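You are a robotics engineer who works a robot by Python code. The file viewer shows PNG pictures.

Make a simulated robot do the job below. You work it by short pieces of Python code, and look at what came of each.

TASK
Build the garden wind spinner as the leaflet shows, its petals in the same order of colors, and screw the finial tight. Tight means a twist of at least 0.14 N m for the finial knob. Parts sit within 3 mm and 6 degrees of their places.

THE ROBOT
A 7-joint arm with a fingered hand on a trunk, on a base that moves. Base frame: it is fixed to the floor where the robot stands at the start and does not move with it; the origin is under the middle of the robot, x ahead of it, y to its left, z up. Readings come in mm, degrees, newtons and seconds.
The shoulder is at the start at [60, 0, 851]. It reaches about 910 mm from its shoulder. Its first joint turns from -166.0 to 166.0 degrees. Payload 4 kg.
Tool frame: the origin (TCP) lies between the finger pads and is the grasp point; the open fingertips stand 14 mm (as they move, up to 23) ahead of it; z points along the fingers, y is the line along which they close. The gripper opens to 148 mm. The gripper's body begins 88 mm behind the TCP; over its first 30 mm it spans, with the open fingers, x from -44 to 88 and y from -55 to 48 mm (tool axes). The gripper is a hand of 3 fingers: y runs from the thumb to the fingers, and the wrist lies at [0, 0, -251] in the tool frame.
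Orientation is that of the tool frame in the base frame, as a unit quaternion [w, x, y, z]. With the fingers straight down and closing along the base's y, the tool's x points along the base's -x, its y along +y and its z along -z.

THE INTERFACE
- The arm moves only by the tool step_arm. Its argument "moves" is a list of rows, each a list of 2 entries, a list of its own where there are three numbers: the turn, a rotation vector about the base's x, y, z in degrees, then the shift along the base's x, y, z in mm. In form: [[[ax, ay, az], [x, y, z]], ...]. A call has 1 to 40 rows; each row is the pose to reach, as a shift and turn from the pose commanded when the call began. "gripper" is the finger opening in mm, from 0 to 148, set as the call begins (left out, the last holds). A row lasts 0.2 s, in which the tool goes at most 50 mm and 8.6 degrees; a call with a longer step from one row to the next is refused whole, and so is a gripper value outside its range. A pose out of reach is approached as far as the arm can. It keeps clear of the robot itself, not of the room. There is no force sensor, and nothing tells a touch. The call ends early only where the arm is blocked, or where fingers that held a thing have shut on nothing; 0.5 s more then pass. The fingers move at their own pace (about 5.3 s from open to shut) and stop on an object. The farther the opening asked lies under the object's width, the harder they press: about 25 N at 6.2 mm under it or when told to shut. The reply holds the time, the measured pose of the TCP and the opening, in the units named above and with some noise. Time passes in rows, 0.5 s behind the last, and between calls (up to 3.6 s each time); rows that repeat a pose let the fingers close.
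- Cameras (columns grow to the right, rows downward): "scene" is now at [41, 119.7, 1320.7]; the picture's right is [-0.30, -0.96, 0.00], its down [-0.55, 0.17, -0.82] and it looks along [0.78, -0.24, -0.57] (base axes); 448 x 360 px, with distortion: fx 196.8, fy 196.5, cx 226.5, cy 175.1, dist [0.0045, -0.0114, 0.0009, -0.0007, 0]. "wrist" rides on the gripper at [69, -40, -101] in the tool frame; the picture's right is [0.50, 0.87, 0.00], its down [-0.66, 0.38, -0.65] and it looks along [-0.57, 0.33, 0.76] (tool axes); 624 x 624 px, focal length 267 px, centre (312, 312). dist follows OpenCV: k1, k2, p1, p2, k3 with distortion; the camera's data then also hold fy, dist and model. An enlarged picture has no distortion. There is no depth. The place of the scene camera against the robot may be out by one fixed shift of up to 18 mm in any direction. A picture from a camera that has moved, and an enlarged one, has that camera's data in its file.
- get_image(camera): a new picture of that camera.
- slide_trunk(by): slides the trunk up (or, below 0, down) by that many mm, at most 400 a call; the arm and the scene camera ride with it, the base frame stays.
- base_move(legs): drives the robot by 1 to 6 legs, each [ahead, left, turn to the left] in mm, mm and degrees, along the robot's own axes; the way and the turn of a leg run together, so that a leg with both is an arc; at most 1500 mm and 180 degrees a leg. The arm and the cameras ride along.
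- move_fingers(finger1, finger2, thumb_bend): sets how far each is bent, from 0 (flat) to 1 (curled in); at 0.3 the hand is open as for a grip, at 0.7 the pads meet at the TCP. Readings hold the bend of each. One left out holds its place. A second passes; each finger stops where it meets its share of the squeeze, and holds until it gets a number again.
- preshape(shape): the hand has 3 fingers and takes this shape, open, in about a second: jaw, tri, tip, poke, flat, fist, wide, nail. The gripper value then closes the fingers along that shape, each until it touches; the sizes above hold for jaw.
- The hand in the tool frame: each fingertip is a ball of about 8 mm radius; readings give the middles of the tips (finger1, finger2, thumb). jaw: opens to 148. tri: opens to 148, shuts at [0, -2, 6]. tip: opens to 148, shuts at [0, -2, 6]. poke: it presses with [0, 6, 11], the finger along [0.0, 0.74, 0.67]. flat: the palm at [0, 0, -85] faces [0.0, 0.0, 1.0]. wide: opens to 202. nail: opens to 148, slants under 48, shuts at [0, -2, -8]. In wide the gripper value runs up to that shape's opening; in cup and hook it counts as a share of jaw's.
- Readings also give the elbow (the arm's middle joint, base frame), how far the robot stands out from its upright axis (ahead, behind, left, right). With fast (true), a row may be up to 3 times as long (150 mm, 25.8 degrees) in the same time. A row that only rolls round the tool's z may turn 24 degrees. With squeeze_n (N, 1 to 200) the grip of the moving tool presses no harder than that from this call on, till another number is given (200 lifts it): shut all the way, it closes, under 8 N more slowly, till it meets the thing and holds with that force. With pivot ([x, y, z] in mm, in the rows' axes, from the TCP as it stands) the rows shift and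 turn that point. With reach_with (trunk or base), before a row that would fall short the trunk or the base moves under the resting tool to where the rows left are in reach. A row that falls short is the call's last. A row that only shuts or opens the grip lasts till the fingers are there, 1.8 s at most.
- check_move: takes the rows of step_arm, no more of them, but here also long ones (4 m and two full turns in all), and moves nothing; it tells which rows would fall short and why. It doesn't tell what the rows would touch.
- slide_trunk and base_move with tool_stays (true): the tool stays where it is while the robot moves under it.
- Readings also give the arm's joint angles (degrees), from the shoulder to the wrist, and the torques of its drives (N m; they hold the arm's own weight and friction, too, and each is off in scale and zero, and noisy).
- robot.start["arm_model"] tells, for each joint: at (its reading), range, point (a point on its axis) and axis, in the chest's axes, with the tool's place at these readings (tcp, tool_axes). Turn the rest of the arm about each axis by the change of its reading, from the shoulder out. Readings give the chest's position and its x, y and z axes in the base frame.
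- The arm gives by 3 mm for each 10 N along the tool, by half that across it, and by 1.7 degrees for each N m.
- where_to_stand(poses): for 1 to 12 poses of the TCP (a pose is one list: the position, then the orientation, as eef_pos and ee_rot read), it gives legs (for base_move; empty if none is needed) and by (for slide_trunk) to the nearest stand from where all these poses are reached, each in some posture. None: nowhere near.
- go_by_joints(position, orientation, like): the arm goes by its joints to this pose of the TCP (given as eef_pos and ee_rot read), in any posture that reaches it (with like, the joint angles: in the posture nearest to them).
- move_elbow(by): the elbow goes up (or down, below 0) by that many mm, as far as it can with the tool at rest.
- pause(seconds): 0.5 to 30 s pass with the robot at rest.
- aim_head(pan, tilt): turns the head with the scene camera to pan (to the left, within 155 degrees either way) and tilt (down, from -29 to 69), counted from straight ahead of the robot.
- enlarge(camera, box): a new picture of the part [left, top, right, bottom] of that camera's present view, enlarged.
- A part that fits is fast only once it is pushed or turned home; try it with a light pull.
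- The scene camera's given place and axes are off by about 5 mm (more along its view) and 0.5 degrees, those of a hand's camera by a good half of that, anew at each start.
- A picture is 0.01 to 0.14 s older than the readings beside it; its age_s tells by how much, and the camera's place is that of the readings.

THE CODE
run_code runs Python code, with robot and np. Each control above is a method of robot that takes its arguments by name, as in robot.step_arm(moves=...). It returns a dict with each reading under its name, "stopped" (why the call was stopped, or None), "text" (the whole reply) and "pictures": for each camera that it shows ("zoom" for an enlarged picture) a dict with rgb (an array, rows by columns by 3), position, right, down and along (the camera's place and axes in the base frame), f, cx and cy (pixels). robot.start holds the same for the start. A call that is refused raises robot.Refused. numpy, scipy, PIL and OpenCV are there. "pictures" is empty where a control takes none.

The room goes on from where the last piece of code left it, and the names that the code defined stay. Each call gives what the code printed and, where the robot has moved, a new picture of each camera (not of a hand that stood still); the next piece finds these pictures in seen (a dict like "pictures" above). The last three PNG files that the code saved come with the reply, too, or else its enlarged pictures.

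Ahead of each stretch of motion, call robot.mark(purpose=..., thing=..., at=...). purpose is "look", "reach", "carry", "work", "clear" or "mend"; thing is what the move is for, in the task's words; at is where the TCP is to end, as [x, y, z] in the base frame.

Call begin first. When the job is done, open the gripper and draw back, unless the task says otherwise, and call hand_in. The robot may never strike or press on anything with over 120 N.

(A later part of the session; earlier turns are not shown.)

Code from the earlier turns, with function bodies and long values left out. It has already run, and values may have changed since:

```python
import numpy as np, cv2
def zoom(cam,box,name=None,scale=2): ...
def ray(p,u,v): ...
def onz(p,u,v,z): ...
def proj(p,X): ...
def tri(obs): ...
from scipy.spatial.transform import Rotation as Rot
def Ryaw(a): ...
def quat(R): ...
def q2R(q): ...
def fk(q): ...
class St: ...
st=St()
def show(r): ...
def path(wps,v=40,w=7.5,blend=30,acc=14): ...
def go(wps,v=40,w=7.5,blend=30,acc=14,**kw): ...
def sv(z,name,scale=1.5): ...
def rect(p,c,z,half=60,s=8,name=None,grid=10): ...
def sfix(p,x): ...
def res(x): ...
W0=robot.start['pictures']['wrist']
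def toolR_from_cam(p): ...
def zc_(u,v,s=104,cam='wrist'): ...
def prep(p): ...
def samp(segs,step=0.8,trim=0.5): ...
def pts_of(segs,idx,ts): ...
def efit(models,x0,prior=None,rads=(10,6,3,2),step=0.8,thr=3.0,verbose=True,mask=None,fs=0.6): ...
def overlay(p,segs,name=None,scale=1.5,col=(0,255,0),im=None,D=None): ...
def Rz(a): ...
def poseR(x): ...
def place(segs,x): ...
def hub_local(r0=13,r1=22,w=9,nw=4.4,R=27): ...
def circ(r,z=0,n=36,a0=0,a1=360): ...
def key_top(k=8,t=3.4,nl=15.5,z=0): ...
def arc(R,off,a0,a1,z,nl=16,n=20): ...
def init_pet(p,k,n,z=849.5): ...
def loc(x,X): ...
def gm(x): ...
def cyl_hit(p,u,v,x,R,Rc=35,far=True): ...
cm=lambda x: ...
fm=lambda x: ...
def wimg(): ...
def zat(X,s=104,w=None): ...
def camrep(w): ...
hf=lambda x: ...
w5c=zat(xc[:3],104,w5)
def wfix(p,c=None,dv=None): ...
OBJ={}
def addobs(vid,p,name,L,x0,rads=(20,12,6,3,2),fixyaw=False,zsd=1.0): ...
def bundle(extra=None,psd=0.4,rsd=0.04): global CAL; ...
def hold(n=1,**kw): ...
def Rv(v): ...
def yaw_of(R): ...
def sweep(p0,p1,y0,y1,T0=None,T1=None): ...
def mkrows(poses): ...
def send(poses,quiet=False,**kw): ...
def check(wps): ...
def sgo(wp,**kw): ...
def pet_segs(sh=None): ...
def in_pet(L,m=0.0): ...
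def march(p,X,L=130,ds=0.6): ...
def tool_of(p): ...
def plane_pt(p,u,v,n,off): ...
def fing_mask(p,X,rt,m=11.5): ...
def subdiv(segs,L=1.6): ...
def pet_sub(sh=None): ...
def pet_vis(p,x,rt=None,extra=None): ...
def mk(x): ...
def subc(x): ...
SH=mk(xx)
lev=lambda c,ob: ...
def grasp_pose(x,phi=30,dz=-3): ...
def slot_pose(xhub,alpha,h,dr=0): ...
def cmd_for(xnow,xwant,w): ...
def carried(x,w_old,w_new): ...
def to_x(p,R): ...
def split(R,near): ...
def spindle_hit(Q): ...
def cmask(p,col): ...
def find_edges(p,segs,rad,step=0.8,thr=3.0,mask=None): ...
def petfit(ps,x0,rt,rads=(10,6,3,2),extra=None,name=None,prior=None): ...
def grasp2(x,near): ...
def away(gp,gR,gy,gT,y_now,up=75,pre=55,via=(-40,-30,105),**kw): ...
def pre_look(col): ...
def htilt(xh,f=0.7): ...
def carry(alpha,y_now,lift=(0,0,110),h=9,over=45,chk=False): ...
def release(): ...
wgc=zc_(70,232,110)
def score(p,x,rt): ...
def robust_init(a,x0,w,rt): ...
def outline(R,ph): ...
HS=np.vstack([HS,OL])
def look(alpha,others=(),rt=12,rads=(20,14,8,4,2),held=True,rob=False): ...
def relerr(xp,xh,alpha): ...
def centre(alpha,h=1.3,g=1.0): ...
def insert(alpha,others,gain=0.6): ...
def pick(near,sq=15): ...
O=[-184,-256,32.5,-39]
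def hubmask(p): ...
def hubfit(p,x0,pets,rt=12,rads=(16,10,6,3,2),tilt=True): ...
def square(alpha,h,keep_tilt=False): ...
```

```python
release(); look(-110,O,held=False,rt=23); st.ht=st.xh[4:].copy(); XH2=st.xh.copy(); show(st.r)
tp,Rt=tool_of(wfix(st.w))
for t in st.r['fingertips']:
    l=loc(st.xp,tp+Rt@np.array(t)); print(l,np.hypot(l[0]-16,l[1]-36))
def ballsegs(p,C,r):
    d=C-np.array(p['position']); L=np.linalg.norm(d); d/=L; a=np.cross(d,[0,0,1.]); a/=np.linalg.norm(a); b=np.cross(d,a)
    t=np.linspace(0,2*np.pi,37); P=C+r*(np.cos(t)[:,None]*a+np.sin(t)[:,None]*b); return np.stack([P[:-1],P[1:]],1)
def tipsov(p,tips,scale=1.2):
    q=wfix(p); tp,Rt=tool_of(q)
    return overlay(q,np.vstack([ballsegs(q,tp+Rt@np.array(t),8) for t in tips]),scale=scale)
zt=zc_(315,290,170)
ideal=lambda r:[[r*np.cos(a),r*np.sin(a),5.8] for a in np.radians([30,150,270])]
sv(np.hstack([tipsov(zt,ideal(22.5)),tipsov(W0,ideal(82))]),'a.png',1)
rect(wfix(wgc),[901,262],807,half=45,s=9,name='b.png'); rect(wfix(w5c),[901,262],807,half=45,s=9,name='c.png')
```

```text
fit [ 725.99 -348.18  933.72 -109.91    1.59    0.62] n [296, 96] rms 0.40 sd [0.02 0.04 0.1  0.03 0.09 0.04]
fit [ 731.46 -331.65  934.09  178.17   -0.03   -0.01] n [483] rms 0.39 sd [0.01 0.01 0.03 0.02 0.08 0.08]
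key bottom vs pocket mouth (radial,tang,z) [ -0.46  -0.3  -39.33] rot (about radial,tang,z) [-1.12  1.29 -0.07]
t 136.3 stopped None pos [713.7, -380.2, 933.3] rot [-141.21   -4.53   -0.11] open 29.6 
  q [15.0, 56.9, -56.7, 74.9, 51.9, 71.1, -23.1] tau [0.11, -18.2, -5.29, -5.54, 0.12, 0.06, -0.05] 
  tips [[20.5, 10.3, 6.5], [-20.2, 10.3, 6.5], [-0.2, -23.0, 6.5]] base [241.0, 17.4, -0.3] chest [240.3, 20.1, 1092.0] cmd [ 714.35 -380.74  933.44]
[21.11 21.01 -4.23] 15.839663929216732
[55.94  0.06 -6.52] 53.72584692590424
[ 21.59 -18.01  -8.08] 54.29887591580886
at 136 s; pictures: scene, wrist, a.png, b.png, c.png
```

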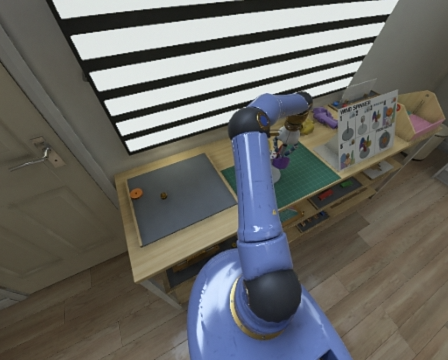

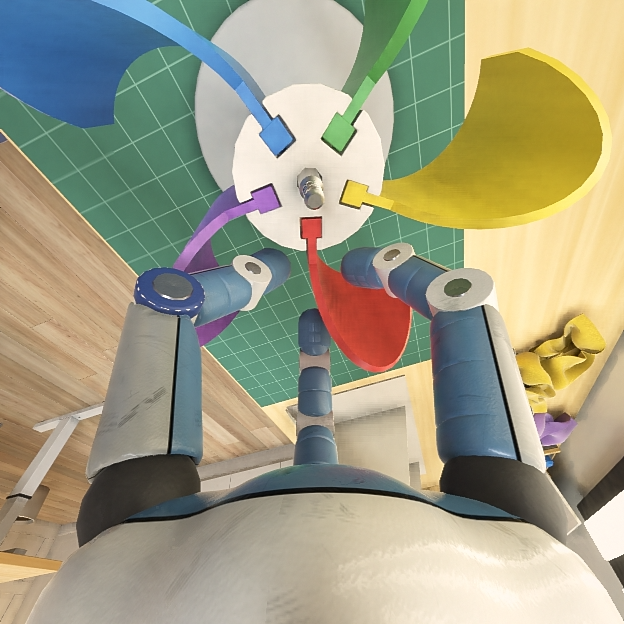

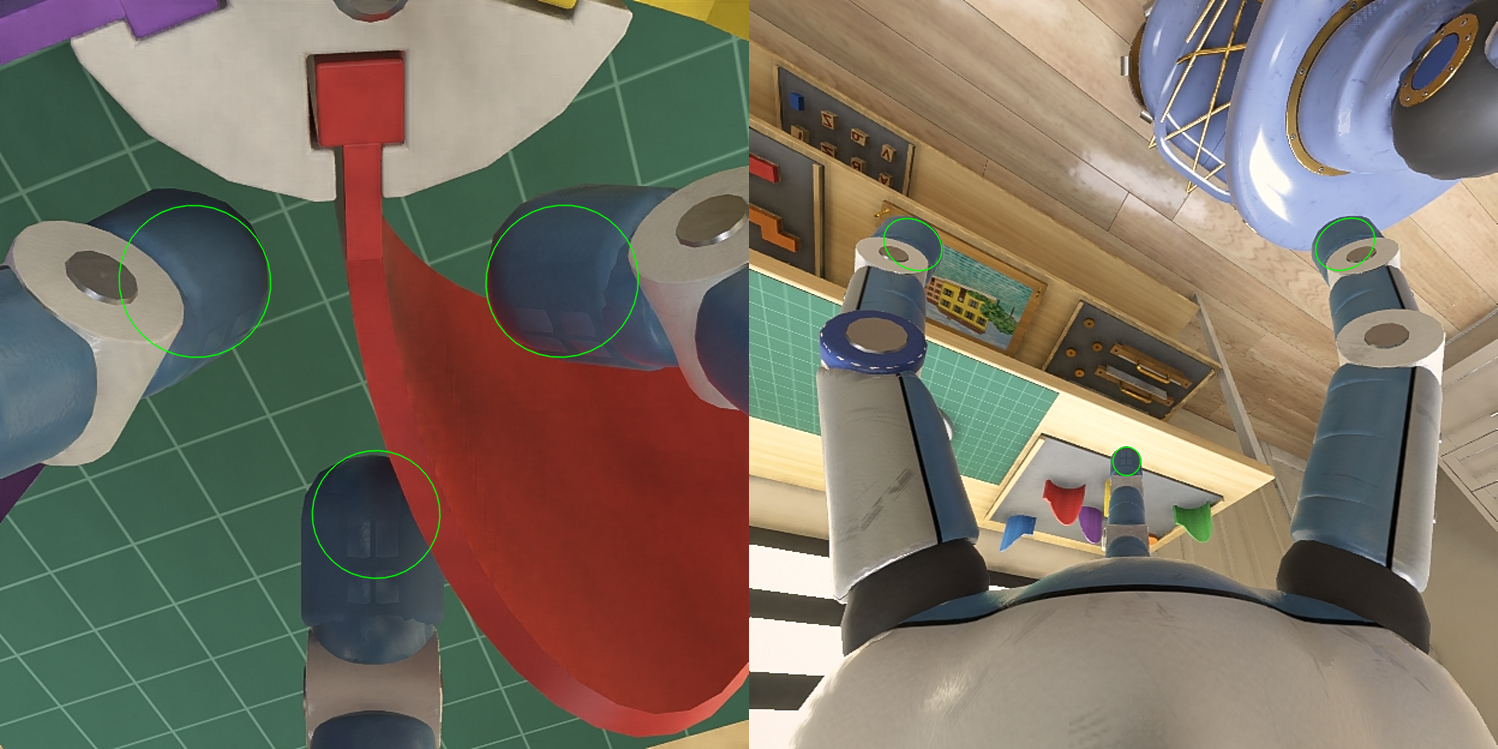

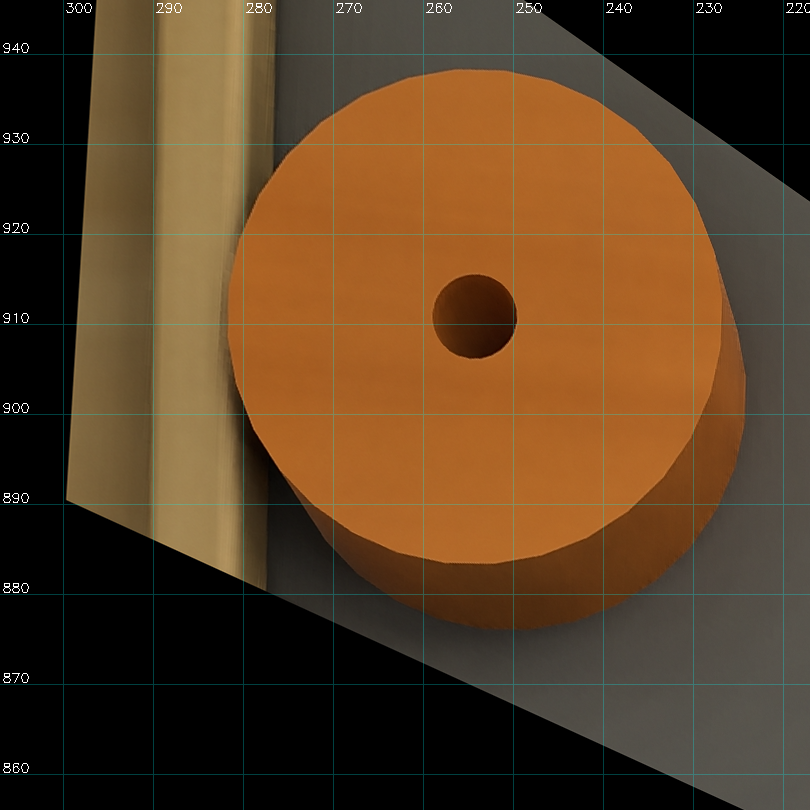

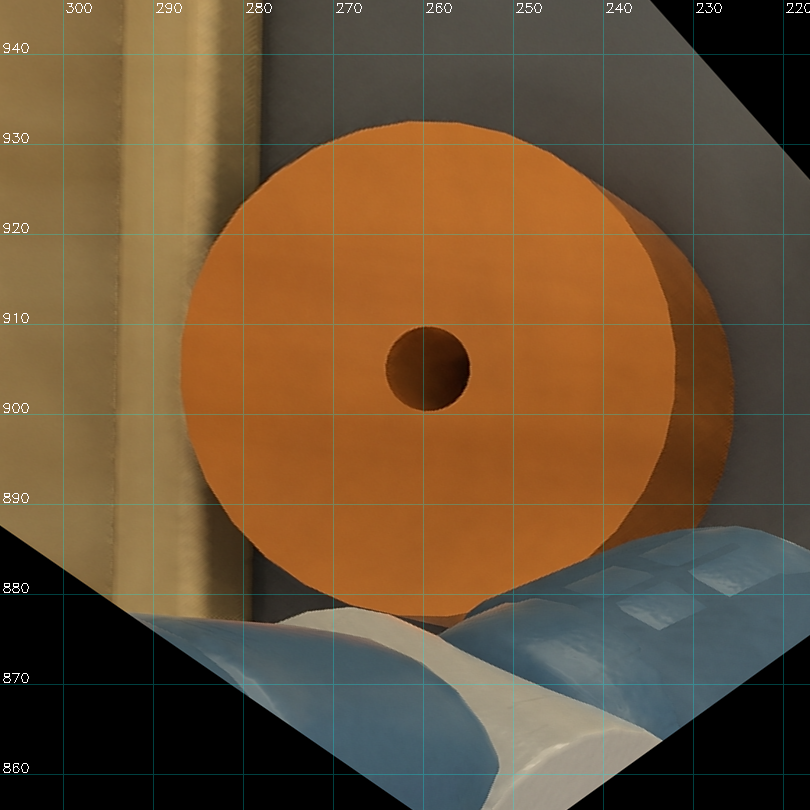

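```python
from scipy.spatial import cKDTree
g=np.stack(np.meshgrid(np.arange(-4,56,0.7),np.arange(-4,62,0.7),np.arange(-6,35,0.7)),-1).reshape(-1,3); PP=g[in_pet(g)]
def spinner_tree(xh): return cKDTree(np.vstack([place(PP,slot_pose(xh,xh[3]+72*k,-40)) for k in range(5)]))
def finger_pts(tp,yaw,rt):
    o=[]
    for az in(30,150,270):
        e=np.array([np.cos(np.radians(az+yaw)),np.sin(np.radians(az+yaw)),0]); ez=np.array([0,0,-1.])
        J=[e*rt+ez*5.8,e*np.interp(rt,[8,22,33,43],[25,34,42,49])+ez*np.interp(rt,[8,33,43],[-11,-16,-16]),e*np.interp(rt,[8,33,43],[48,60,64])+ez*-43]
        for A,B in zip(J[:-1],J[1:]): o+=[tp+A+(B-A)*t for t in np.linspace(0,1,12)]
    return np.array(o)
TR=spinner_tree(XH2)
for yaw in range(-132,-106,2):
    print(yaw,[round(TR.query(finger_pts(XH2[:3]+[0,0,h+5.8],yaw,rt))[0].min()-8,1) for h,rt in((8.5,33.5),(8.5,36),(8.5,38),(11,36))])
robot.mark(purpose='reach',thing='orange cap',at=[901.5,249,821])
gp=np.array([901.7,248.0,821.]); gy=-120.7
wp=away(gp,Ryaw(gy),gy,np.zeros(3),-141,up=95,pre=32,via=(-25,-50,85)); c=check(wp+[(gp,Ryaw(gy))]); print(c)
```

```text
-132 [np.float64(-1.2), np.float64(-3.0), np.float64(-4.2), np.float64(-1.8)]
-130 [np.float64(-0.6), np.float64(-2.2), np.float64(-3.0), np.float64(-1.1)]
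-128 [np.float64(0.2), np.float64(-1.1), np.float64(-1.8), np.float64(-0.2)]
-126 [np.float64(0.1), np.float64(-1.1), np.float64(-1.7), np.float64(0.1)]
-124 [np.float64(-0.6), np.float64(-2.1), np.float64(-2.8), np.float64(-0.7)]
-122 [np.float64(-1.2), np.float64(-3.0), np.float64(-3.9), np.float64(-1.4)]
-120 [np.float64(-1.7), np.float64(-3.6), np.float64(-4.8), np.float64(-1.8)]
-118 [np.float64(-2.0), np.float64(-3.9), np.float64(-5.2), np.float64(-2.0)]
-116 [np.float64(-2.1), np.float64(-3.9), np.float64(-5.2), np.float64(-2.3)]
-114 [np.float64(-2.1), np.float64(-3.9), np.float64(-5.5), np.float64(-2.5)]
-112 [np.float64(-2.0), np.float64(-4.0), np.float64(-5.7), np.float64(-2.5)]
-110 [np.float64(-1.7), np.float64(-3.7), np.float64(-5.2), np.float64(-2.3)]
-108 [np.float64(-1.2), np.float64(-3.0), np.float64(-4.2), np.float64(-1.8)]
every row is in reach
at 136 s; pictures: scene, wrist
```

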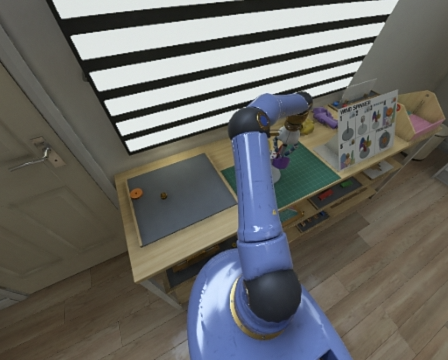

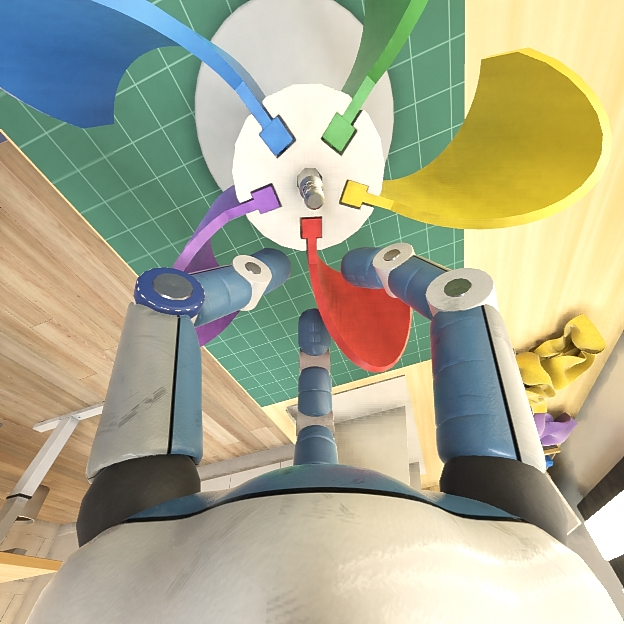

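```python
ps=path(wp,v=42,w=8.2,acc=12); print([round(p[2]) for p,_ in ps[:6]])
robot.mark(purpose='clear',thing='red petal',at=list(map(float,ps[2][0])))
r=send(ps[:3],quiet=True)
robot.mark(purpose='reach',thing='orange cap',at=[901.5,249,821])
r=send(ps[3:],gripper=60)
CAPL=np.vstack([circ(25.95),circ(4.45,0,12)])
def capfit(p,x0,rt,tilt=False,rads=(20,12,6,3,2),name='a.png',hole=True):
    q=wfix(p); x=np.array(x0,float); L=CAPL if hole else CAPL[:36]; v=fing_mask(q,place(L,[*x[:3],0]).mean(1),rt,9.5)
    x=efit([(q,lambda x:place(L[v],[*x[:3],0]))],x[:3],rads=rads)
    x=np.r_[x,0,0]
    if tilt: x=efit([(q,lambda x:place(L[v],[*x[:3],0,*x[3:]]))],x,rads=(6,3,2))
    x=np.r_[x[:3],0,x[3:]]; overlay(q,place(L[v],x),name,1.2); return x
w=wimg(); camrep(w); c1=zat(OBJ['cap'][:3],150,w); xc1=capfit(c1,OBJ['cap'],38); tp,Rt=tool_of(wfix(w)); print(tp,xc1[:3]-tp)
```

```text
[941, 960, 991, 1024, 1019, 1011]
t 141.7 stopped None pos [900.6, 248.9, 852.5] rot [-120.67    0.06    0.1 ] open 58.8 
  q [-36.7, 75.2, -50.3, 42.1, 49.9, 76.9, 35.3] tau [-0.4, -22.31, -3.8, -5.02, 0.19, -0.04, -0.1] 
  tips [[32.4, 18.8, 5.2], [-31.6, 18.6, 5.9], [0.1, -38.0, 6.5]] base [241.0, 17.4, -0.3] chest [240.5, 20.5, 1091.5] cmd [901.7 248.  853. ]
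cam in cmd tool [  69.94  -41.64 -102.8 ] rot err [ 0.08 -0.07  0.15]
fit [902.87 250.7  817.41] n [204] rms 0.30 sd [0.01 0.02 0.04]
[901.57 251.32 853.26] [  1.3   -0.62 -35.84]
at 142 s; pictures: scene, wrist, a.png
```

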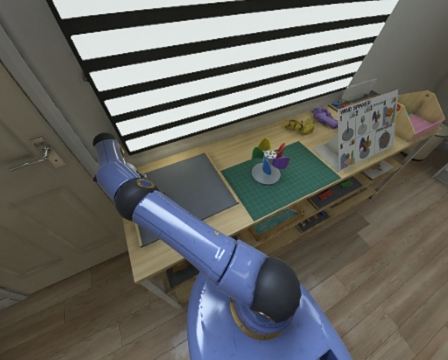

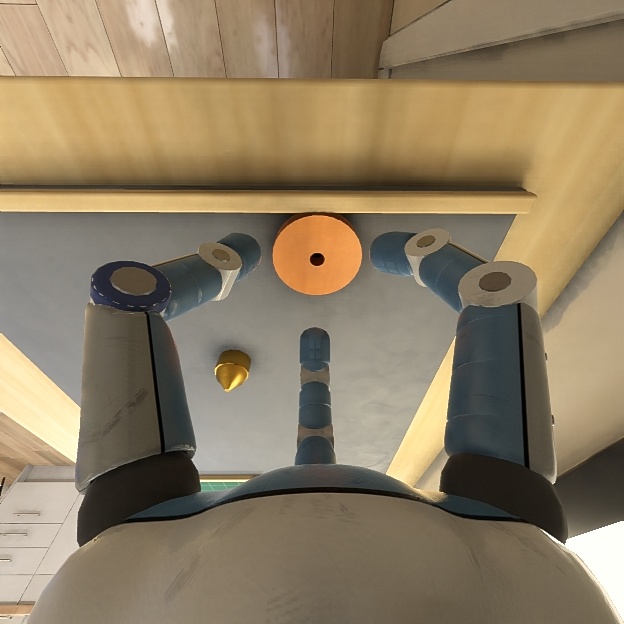

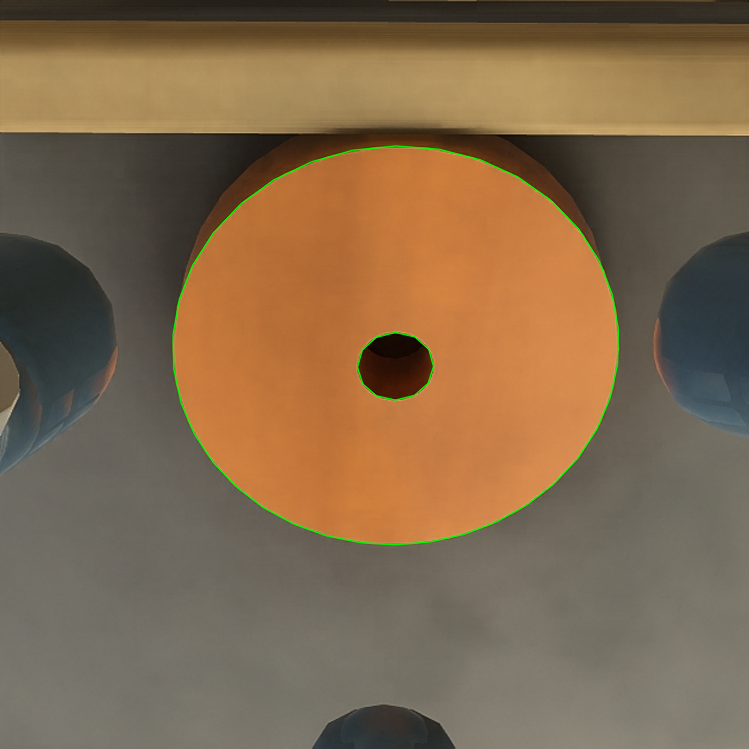

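```python
p=st.p+[1.3,-1.7,0]; R=st.R.copy()
r=send([(p+[0,0,-d],R) for d in (4,12,21,27,30.5,32.4)])
w=wimg(); camrep(w); c2=zat(xc1[:3],170,w); xc2=capfit(c2,xc1,38); tp,Rt=tool_of(wfix(w)); print(tp,xc2[:3]-tp)
sv(tipsov(c2,r['fingertips']),'b.png',1)
```

```text
t 143.3 stopped None pos [902.0, 246.7, 823.2] rot [-120.67   -0.1     0.06] open 59.4 
  q [-35.8, 78.1, -49.1, 41.0, 50.1, 74.5, 35.4] tau [-0.26, -19.25, -2.83, -4.09, 0.22, 0.08, -0.08] 
  tips [[32.4, 18.8, 5.2], [-33.4, 18.7, 5.9], [0.1, -38.0, 6.5]] base [241.0, 17.3, -0.3] chest [240.2, 20.4, 1091.6] cmd [903.  246.3 820.6]
cam in cmd tool [  70.72  -40.13 -105.4 ] rot err [ 0.03 -0.16  0.16]
fit [903.66 250.63 817.93] n [204] rms 0.32 sd [0.01 0.02 0.03]
[904.73 249.43 823.53] [-1.07  1.2  -5.59]
at 143 s; pictures: scene, wrist, a.png, b.png
```

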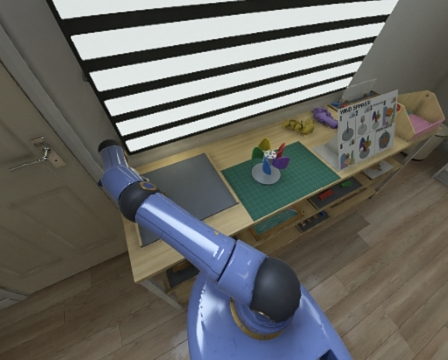

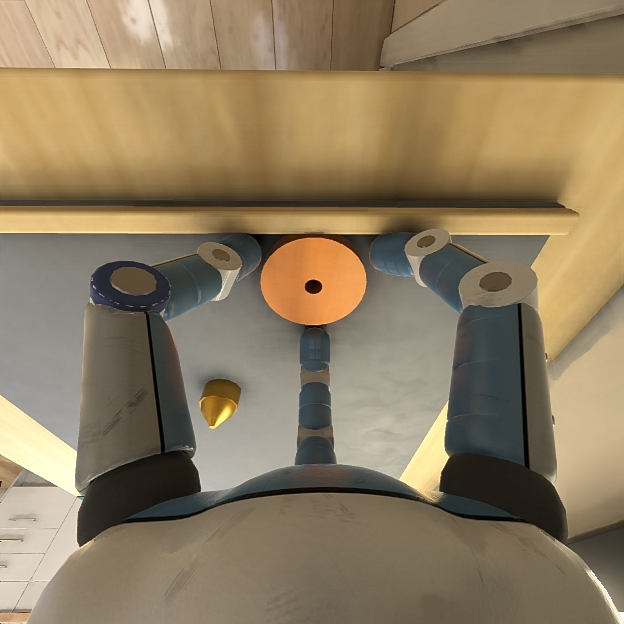

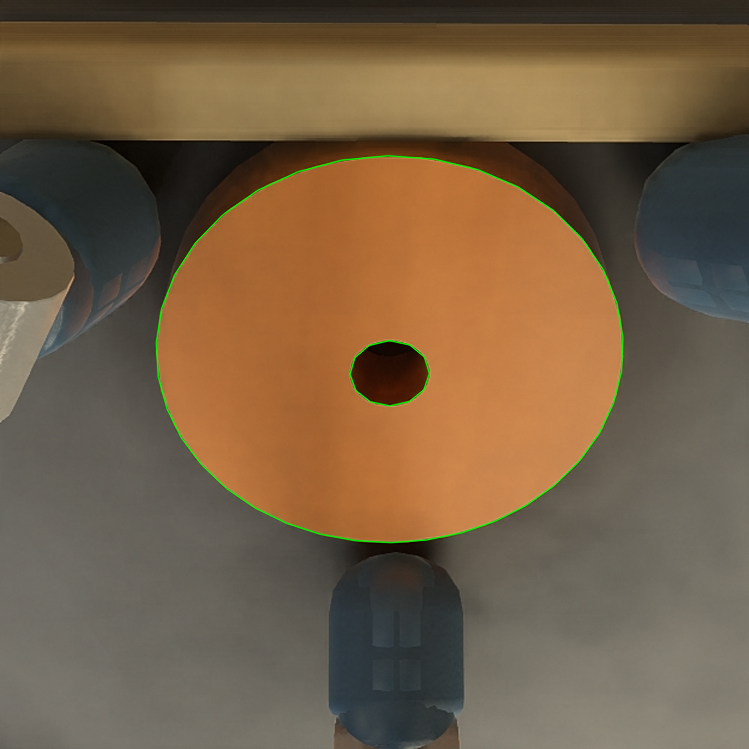

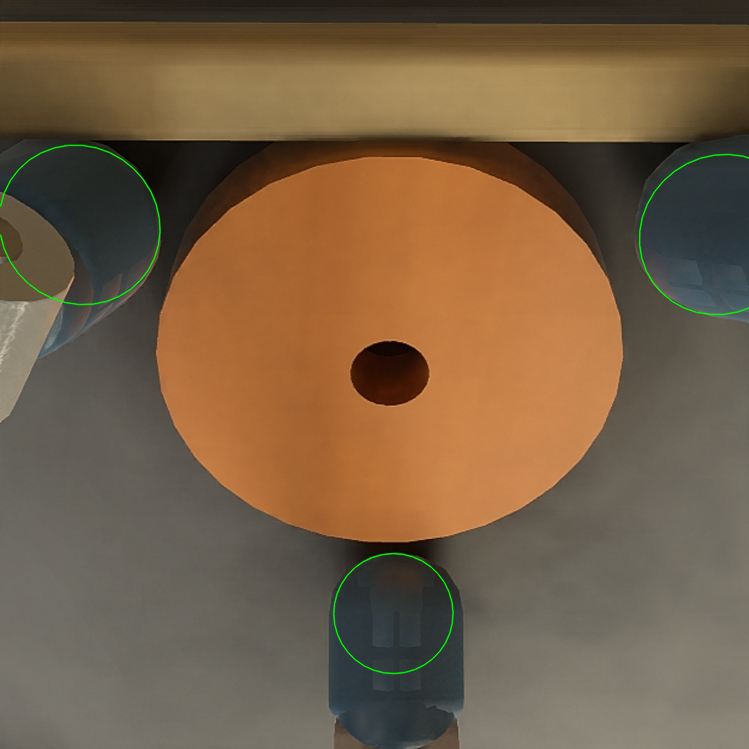

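```python
p=st.p+[-0.5,0,1.5]
r=send([(p,R)]*4,gripper=44,squeeze_n=12)
w=wimg(); c3=zat(xc1[:3],170,w); xc3=capfit(c3,xc2,34,True,name='b.png'); tp,Rt=tool_of(wfix(w)); print(tp,xc3[:3]-tp)
robot.mark(purpose='carry',thing='orange cap',at=[730.5,-331,951])
r=send([(p+[0,0,d],R) for d in (2,6,12)])
w=wimg(); c4=zat(xc3[:3]+[0,0,11],170,w); xc4=capfit(c4,xc3+[0,0,11,0,0,0],34,True); tp,Rt=tool_of(wfix(w)); print(tp,xc4[:3]-tp); st.w=w
```

```text
t 144.6 stopped None pos [900.4, 247.3, 822.4] rot [-120.67    0.06    0.1 ] open 45.9 
  q [-35.9, 77.9, -49.0, 41.5, 50.1, 74.4, 35.2] tau [0.58, -21.91, -3.83, -4.62, -0.01, -0.17, -0.1] 
  tips [[25.8, 15.9, 5.2], [-25.6, 16.3, 5.4], [0.1, -28.2, 6.1]] base [241.0, 17.4, -0.3] chest [240.5, 20.6, 1091.5] cmd [902.5 246.3 822.1]
fit [902.88 247.95 816.55] n [165] rms 0.39 sd [0.02 0.04 0.05]
fit [902.83 247.9  816.47  -0.13  -0.4 ] n [165] rms 0.33 sd [0.02 0.05 0.08 0.1  0.08]
[903.04 248.36 821.45] [-0.21 -0.46 -4.98]
t 145.7 stopped None pos [902.6, 246.6, 833.7] rot [-120.67   -0.2     0.11] open 46.3 
  q [-36.1, 76.8, -49.1, 41.8, 49.6, 75.1, 35.3] tau [0.2, -21.36, -3.88, -5.24, 0.06, 0.12, -0.07] 
  tips [[26.7, 15.4, 4.9], [-26.1, 14.4, 5.1], [0.1, -28.2, 6.1]] base [241.0, 17.4, -0.3] chest [240.6, 20.5, 1091.5] cmd [902.5 246.3 834.1]
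fit [902.56 249.09 829.51] n [163] rms 0.41 sd [0.02 0.04 0.06]
fit [902.51 248.95 829.29  -0.34  -0.41] n [164] rms 0.31 sd [0.01 0.04 0.07 0.09 0.08]
[902.82 249.24 834.17] [-0.31 -0.29 -4.88]
at 146 s; pictures: scene, wrist, b.png, a.png
```

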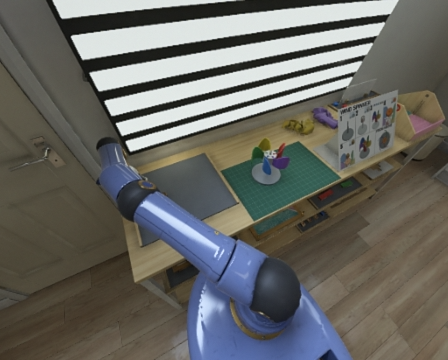

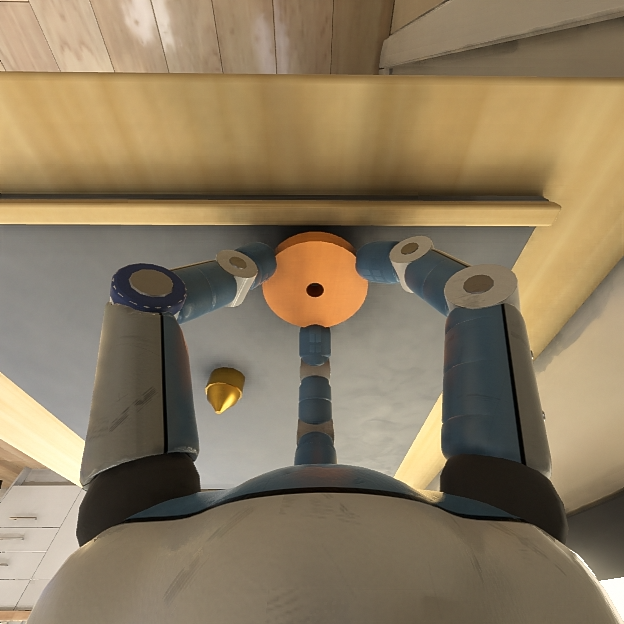

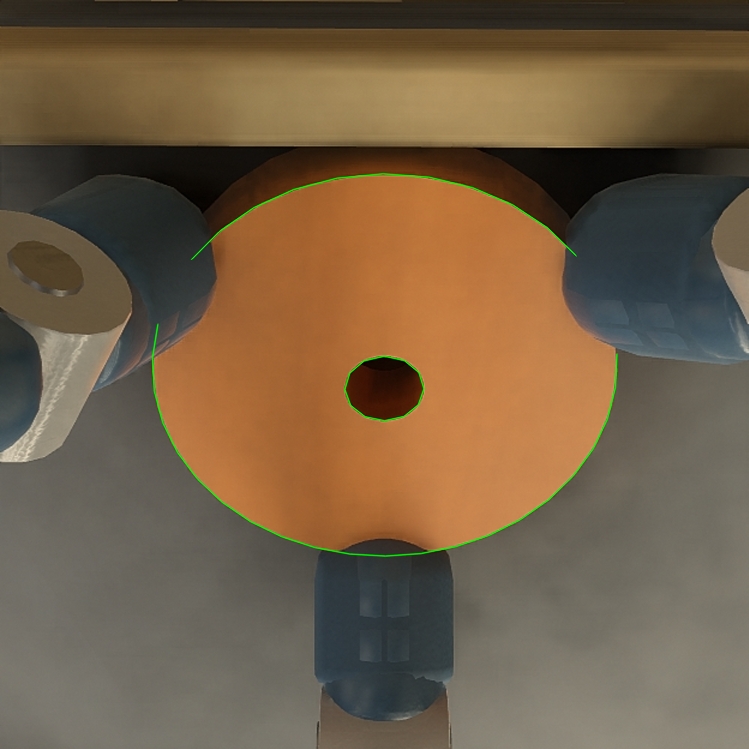

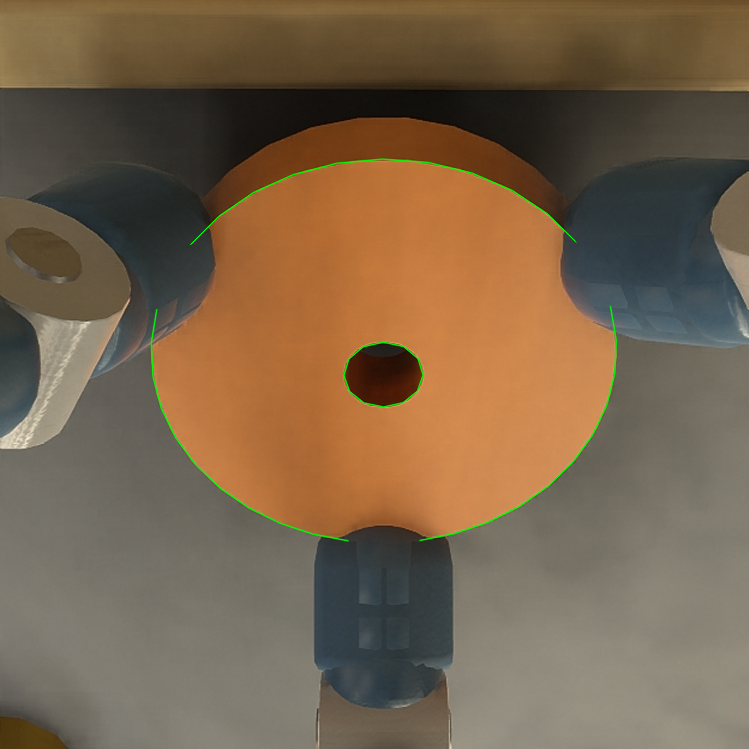

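```python
tgt=np.array([730.7,-331.5,980.]); p=st.p.copy()
wp=[(p+[-8,-8,45],Ryaw(-121)),(np.array([790,-100,1010.]),Ryaw(-125)),(tgt+[0,0,38],Ryaw(-127)),(tgt,Ryaw(-127))]
r=sgo(wp,v=38,acc=9,blend=35)
def caplook(xexp,rt=30,hole=True):
    w=wimg(); camrep(w); tp,Rt=tool_of(wfix(w)); c=zat(xexp(w)[:3],170,w); h=zat(XH2[:3]+Rt@[12,-7,0],150,w); b=zat([730.5,-330,808],220,w)
    xc=capfit(c,xexp(w),rt,True,hole=hole)
    q=wfix(b); x0=np.array([730.7,-330.3,808.2]); L=circ(70.15,0,90)
    Q=march(q,place(L,[*x0,0]).mean(1),260,1.5); v=fing_mask(q,place(L,[*x0,0]).mean(1),rt)&~((np.hypot(Q[...,0]-xc[0],Q[...,1]-xc[1])<29)&(Q[...,2]<xc[2]+1)&(Q[...,2]>890)).any(1)
    for k in range(5): v&=~in_pet(loc(slot_pose(XH2,XH2[3]+72*k,-40),Q),3).any(1)
    xb=efit([(q,lambda x:place(L[v],[*x,0]))],x0,rads=(12,6,3,2),step=2)
    q=wfix(h); q['cm']=hubmask(q); x0=np.r_[xb[:2],xb[2]+126.5,XH2[3]]; X=place(HS,x0).mean(1); Q=march(q,X)
    v=fing_mask(q,X,rt)&~((np.hypot(Q[...,0]-xc[0],Q[...,1]-xc[1])<27)&(Q[...,2]<xc[2]+1)&(Q[...,2]>xc[2]-11)).any(1)
    for k in range(5): v&=~in_pet(loc(slot_pose(x0,x0[3]+72*k,-40),Q),0.4).any(1)
    xh=efit([(q,lambda x:place(HS[v],x))],x0,rads=(14,8,4,2),step=0.5) if v.sum()>30 else x0
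    overlay(q,place(HS[v],xh),'b.png',1.2); print('cap-tcp',xc[:3]-tp,'cap-hub',xc[:3]-xh[:3],'cap-base',xc[:3]-xb)
    st.w=w; return xc,xh,xb
wo=st.w
xc5,xh5_,xb5=caplook(lambda w:carried(xc4,wo,w))
```

```text
every row is in reach
t 150.8 stopped None pos [730.6, -331.3, 980.5] rot [-126.77    0.     -0.  ] open 46.1 
  q [8.2, 52.6, -57.9, 73.6, 43.8, 76.6, -28.2] tau [-0.52, -18.21, -5.37, -5.38, 0.1, -0.02, -0.08] 
  tips [[25.8, 14.3, 5.6], [-27.0, 14.5, 5.3], [0.1, -29.4, 5.6]] base [241.0, 17.4, -0.3] chest [240.6, 20.3, 1091.7] cmd [ 730.7 -331.5  980. ]
cam in cmd tool [  69.21  -40.26 -102.5 ] rot err [0.03 0.01 0.26]
fit [ 730.73 -329.45  974.98] n [152] rms 0.46 sd [0.02 0.05 0.07]
fit [ 730.64 -329.37  975.08    0.05   -0.67] n [152] rms 0.28 sd [0.02 0.05 0.07 0.09 0.08]
fit [ 730.91 -330.86  808.03] n [64] rms 0.36 sd [0.06 0.04 0.21]
fit [ 731.18 -330.72  935.4   178.12] n [151] rms 0.38 sd [0.03 0.06 0.17 0.07]
cap-tcp [-0.94  0.33 -4.95] cap-hub [-0.55  1.35 39.68] cap-base [ -0.27   1.49 167.05]
at 151 s; pictures: scene, wrist, a.png, b.png
```

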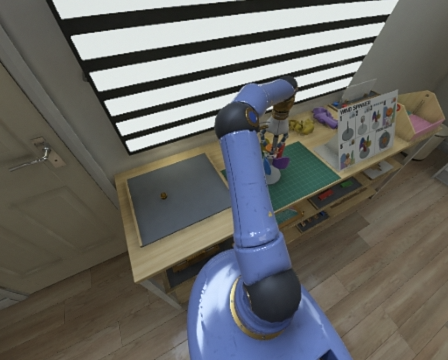

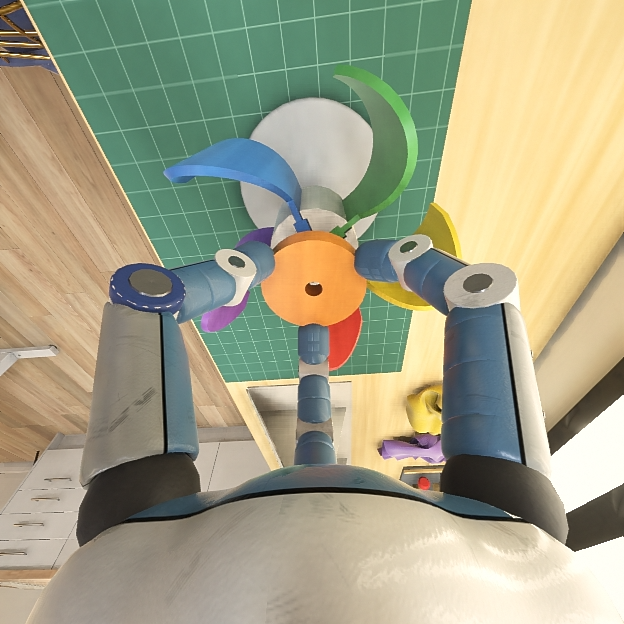

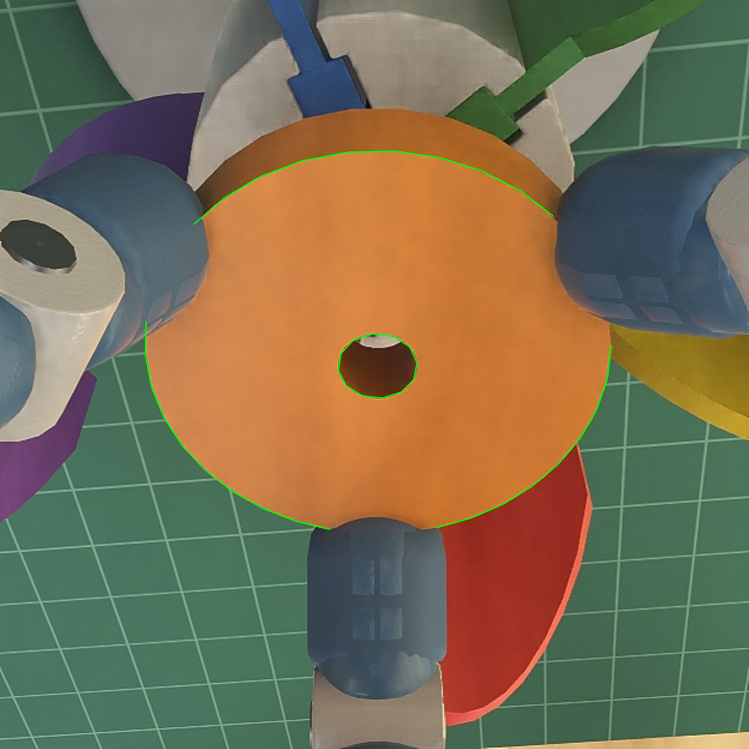

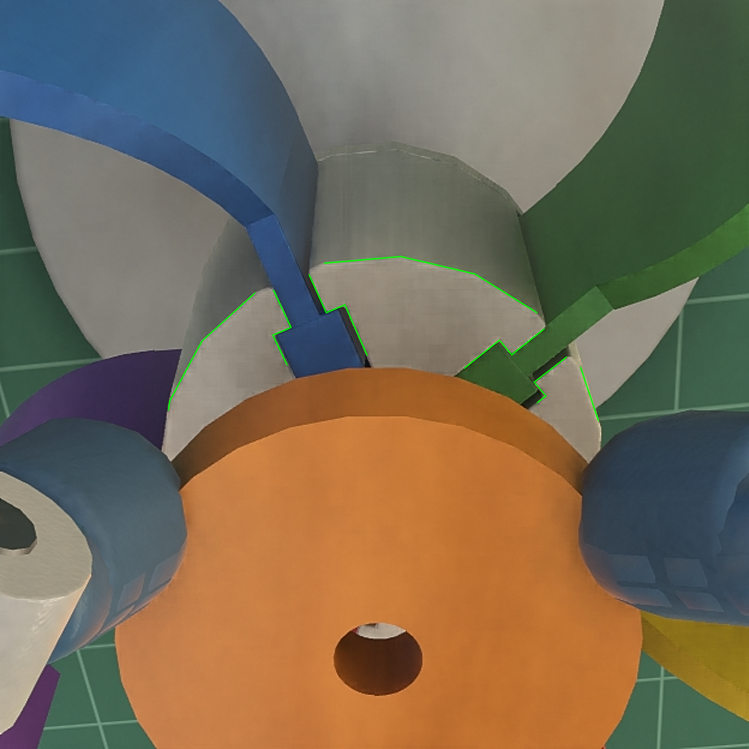

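```python
p=st.p+[0.3,-1.4,0]; R=st.R.copy()
r=send([(p+[0,0,-d],R) for d in (1.5,4,7,11,15,18)])
wo=st.w; xc6,xh6_,xb6=caplook(lambda w:carried(xc5,wo,w),hole=False)
```

```text
t 152.3 stopped None pos [729.2, -332.9, 961.4] rot [-126.77    0.05    0.1 ] open 47.2 
  q [8.4, 53.6, -56.9, 74.9, 44.5, 74.4, -28.9] tau [0.08, -18.11, -5.26, -5.8, 0.11, 0.02, -0.09] 
  tips [[25.8, 14.3, 5.6], [-27.0, 14.5, 5.3], [0.1, -30.4, 4.3]] base [241.0, 17.4, -0.3] chest [240.6, 20.3, 1091.7] cmd [ 731.  -332.9  962. ]
cam in cmd tool [  69.47  -41.08 -102.  ] rot err [ 0.   -0.02  0.24]
fit [ 730.33 -330.16  956.81] n [129] rms 0.42 sd [0.02 0.04 0.06]
fit [ 730.24 -330.15  956.81   -0.02   -0.57] n [128] rms 0.31 sd [0.02 0.05 0.07 0.09 0.09]
fit [ 731.71 -330.77  807.68] n [60] rms 0.36 sd [0.07 0.03 0.28]
fit [ 733.44 -524.86  447.78  192.59] n [35] rms 0.47 sd [ 0.5  24.79 62.41  2.72]
cap-tcp [-1.17  0.3  -4.76] cap-hub [ -3.2  194.71 509.03] cap-base [ -1.47   0.62 149.13]
at 152 s; pictures: scene, wrist, a.png, b.png
```

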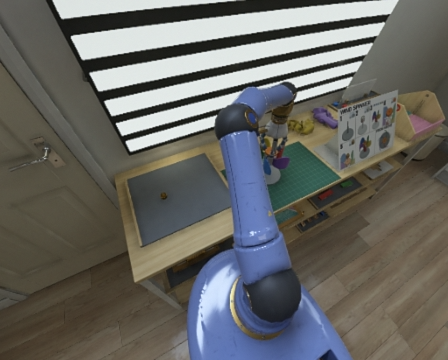

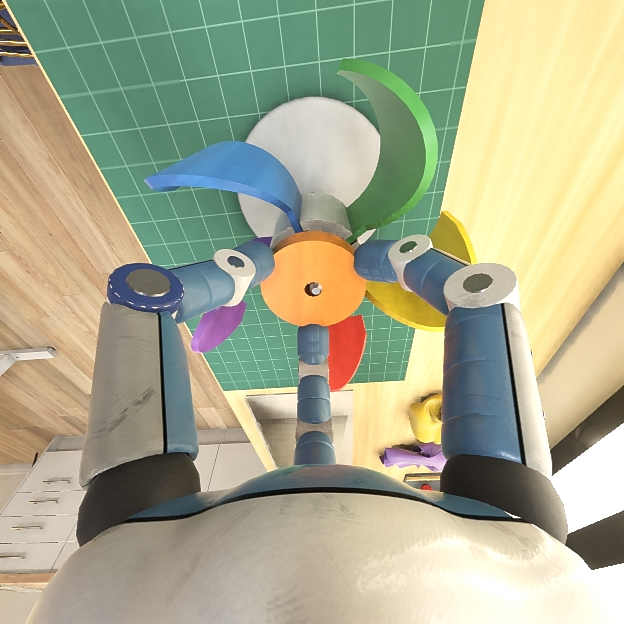

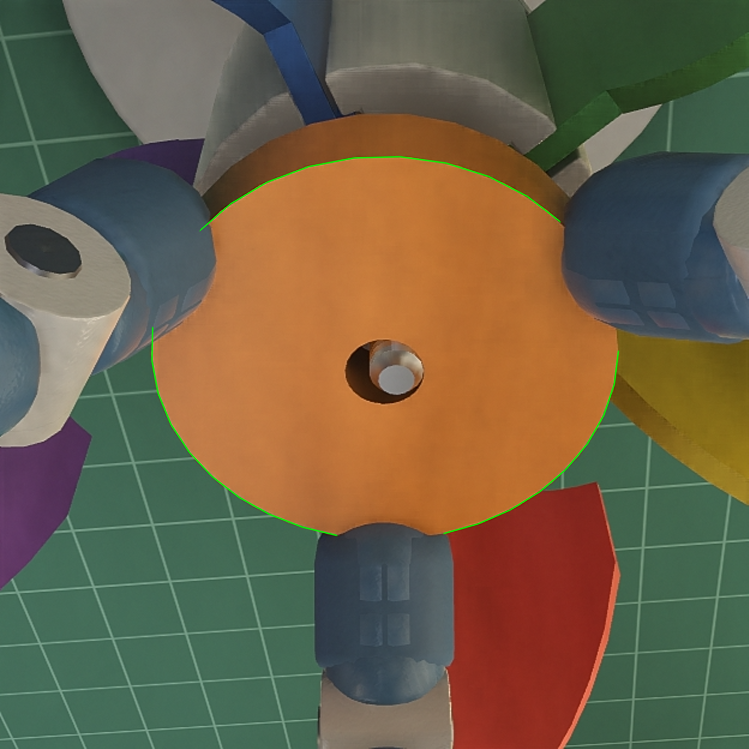

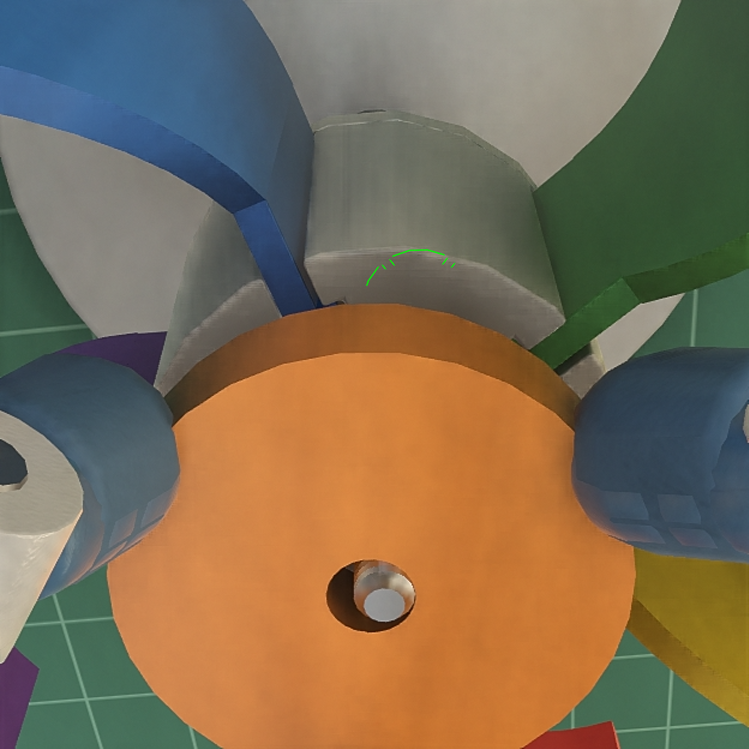

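```python
p=st.p+[1.4,-0.5,0]
r=send([(p+[0,0,-d],R) for d in (0.3,1.5,4,7,10,12,12.8)])
w=wimg(); c7=zat(xc6[:3]-[0,0,12],170,w); xc7=capfit(c7,carried(xc6,st.w,w),30,True,hole=False); st.w=w
tp,Rt=tool_of(wfix(w)); print(xc7[:3]-tp)
print([round(TR.query(finger_pts(XH2[:3]+[0,0,h+5.8],-127,rt))[0].min()-8,1) for h,rt in((9,30),(9,35),(10,35.5),(11,36))])
```

```text
t 153.9 stopped None pos [732.4, -332.4, 950.2] rot [-126.77    0.     -0.  ] open 47.4 
  q [8.8, 54.6, -56.1, 75.0, 44.9, 73.2, -28.9] tau [0.13, -17.78, -5.28, -6.48, 0.29, -0.64, 0.0] 
  tips [[25.8, 14.3, 5.6], [-27.0, 14.5, 5.3], [0.0, -30.8, 4.7]] base [241.0, 17.4, -0.3] chest [240.3, 20.6, 1091.7] cmd [ 732.4 -333.4  949.2]
fit [ 732.21 -329.76  944.52] n [124] rms 0.33 sd [0.02 0.03 0.05]
fit [ 732.16 -329.75  944.53    0.02   -0.25] n [124] rms 0.31 sd [0.02 0.05 0.07 0.09 0.09]
[-1.36  0.6  -4.64]
[np.float64(2.6), np.float64(-0.0), np.float64(0.1), np.float64(0.3)]
at 154 s; pictures: scene, wrist, a.png
```

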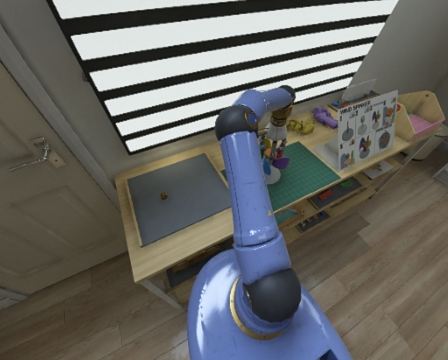

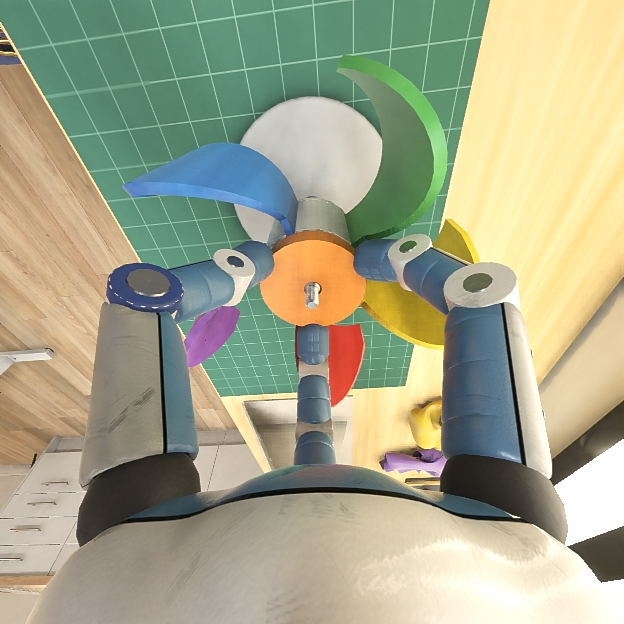

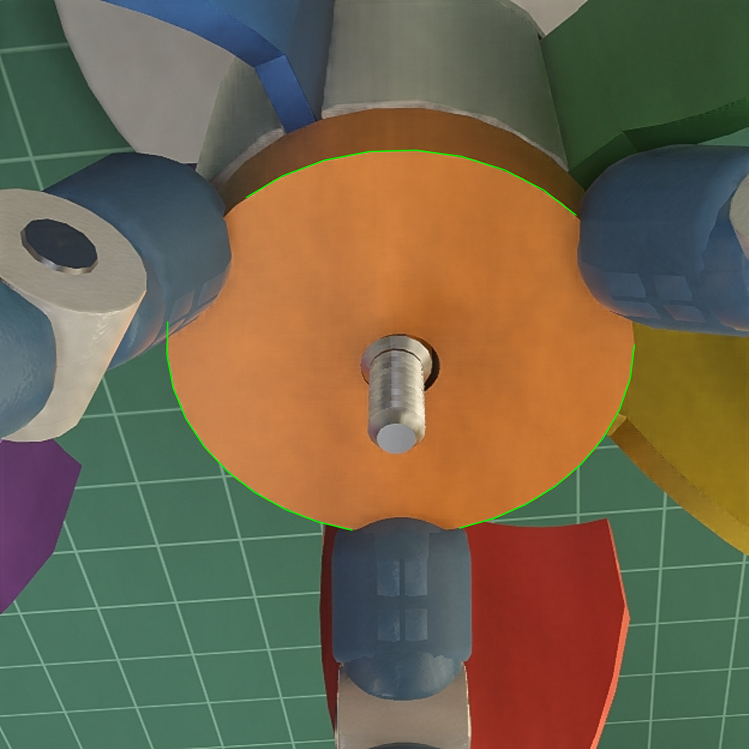

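```python
robot.mark(purpose='clear',thing='orange cap',at=[731.8,-333.4,1010])
p=st.p+[-0.6,0.1,0]
r=send([(p+[0,0,0.4],R),(p+[0,0,0.6],R)],gripper=55)
w=wimg(); c8=zat(xc7[:3],170,w); xc8=capfit(c8,xc7,35.5,True,hole=False,name='b.png'); s8_=zat(xc7[:3]+[0,0,6],104,w); w_cap=w
sv(s8_,'c.png')
gp=np.array([831.2,145.0,823.6]); gy=18.2
wp=away(gp,Ryaw(gy),gy,np.zeros(3),-127,up=80,pre=38,via=(-10,-45,95)); c=check(wp+[(gp,Ryaw(gy))]); print(c)
```

```text
t 155.2 stopped None pos [732.6, -332.5, 950.0] rot [-126.77    0.     -0.  ] open 53.3 
  q [8.7, 54.5, -56.1, 75.2, 44.9, 73.1, -29.0] tau [0.29, -17.72, -5.14, -5.46, 0.05, 0.14, -0.06] 
  tips [[28.4, 15.3, 5.3], [-29.3, 16.0, 4.7], [0.4, -36.0, 6.2]] base [241.0, 17.3, -0.3] chest [240.6, 20.3, 1091.7] cmd [ 731.8 -333.3  949.8]
fit [ 732.32 -329.45  944.28] n [168] rms 0.33 sd [0.01 0.03 0.04]
fit [ 732.31 -329.46  944.28   -0.02   -0.02] n [168] rms 0.33 sd [0.02 0.04 0.06 0.08 0.08]
every row is in reach
at 155 s; pictures: scene, wrist, b.png, c.png
```

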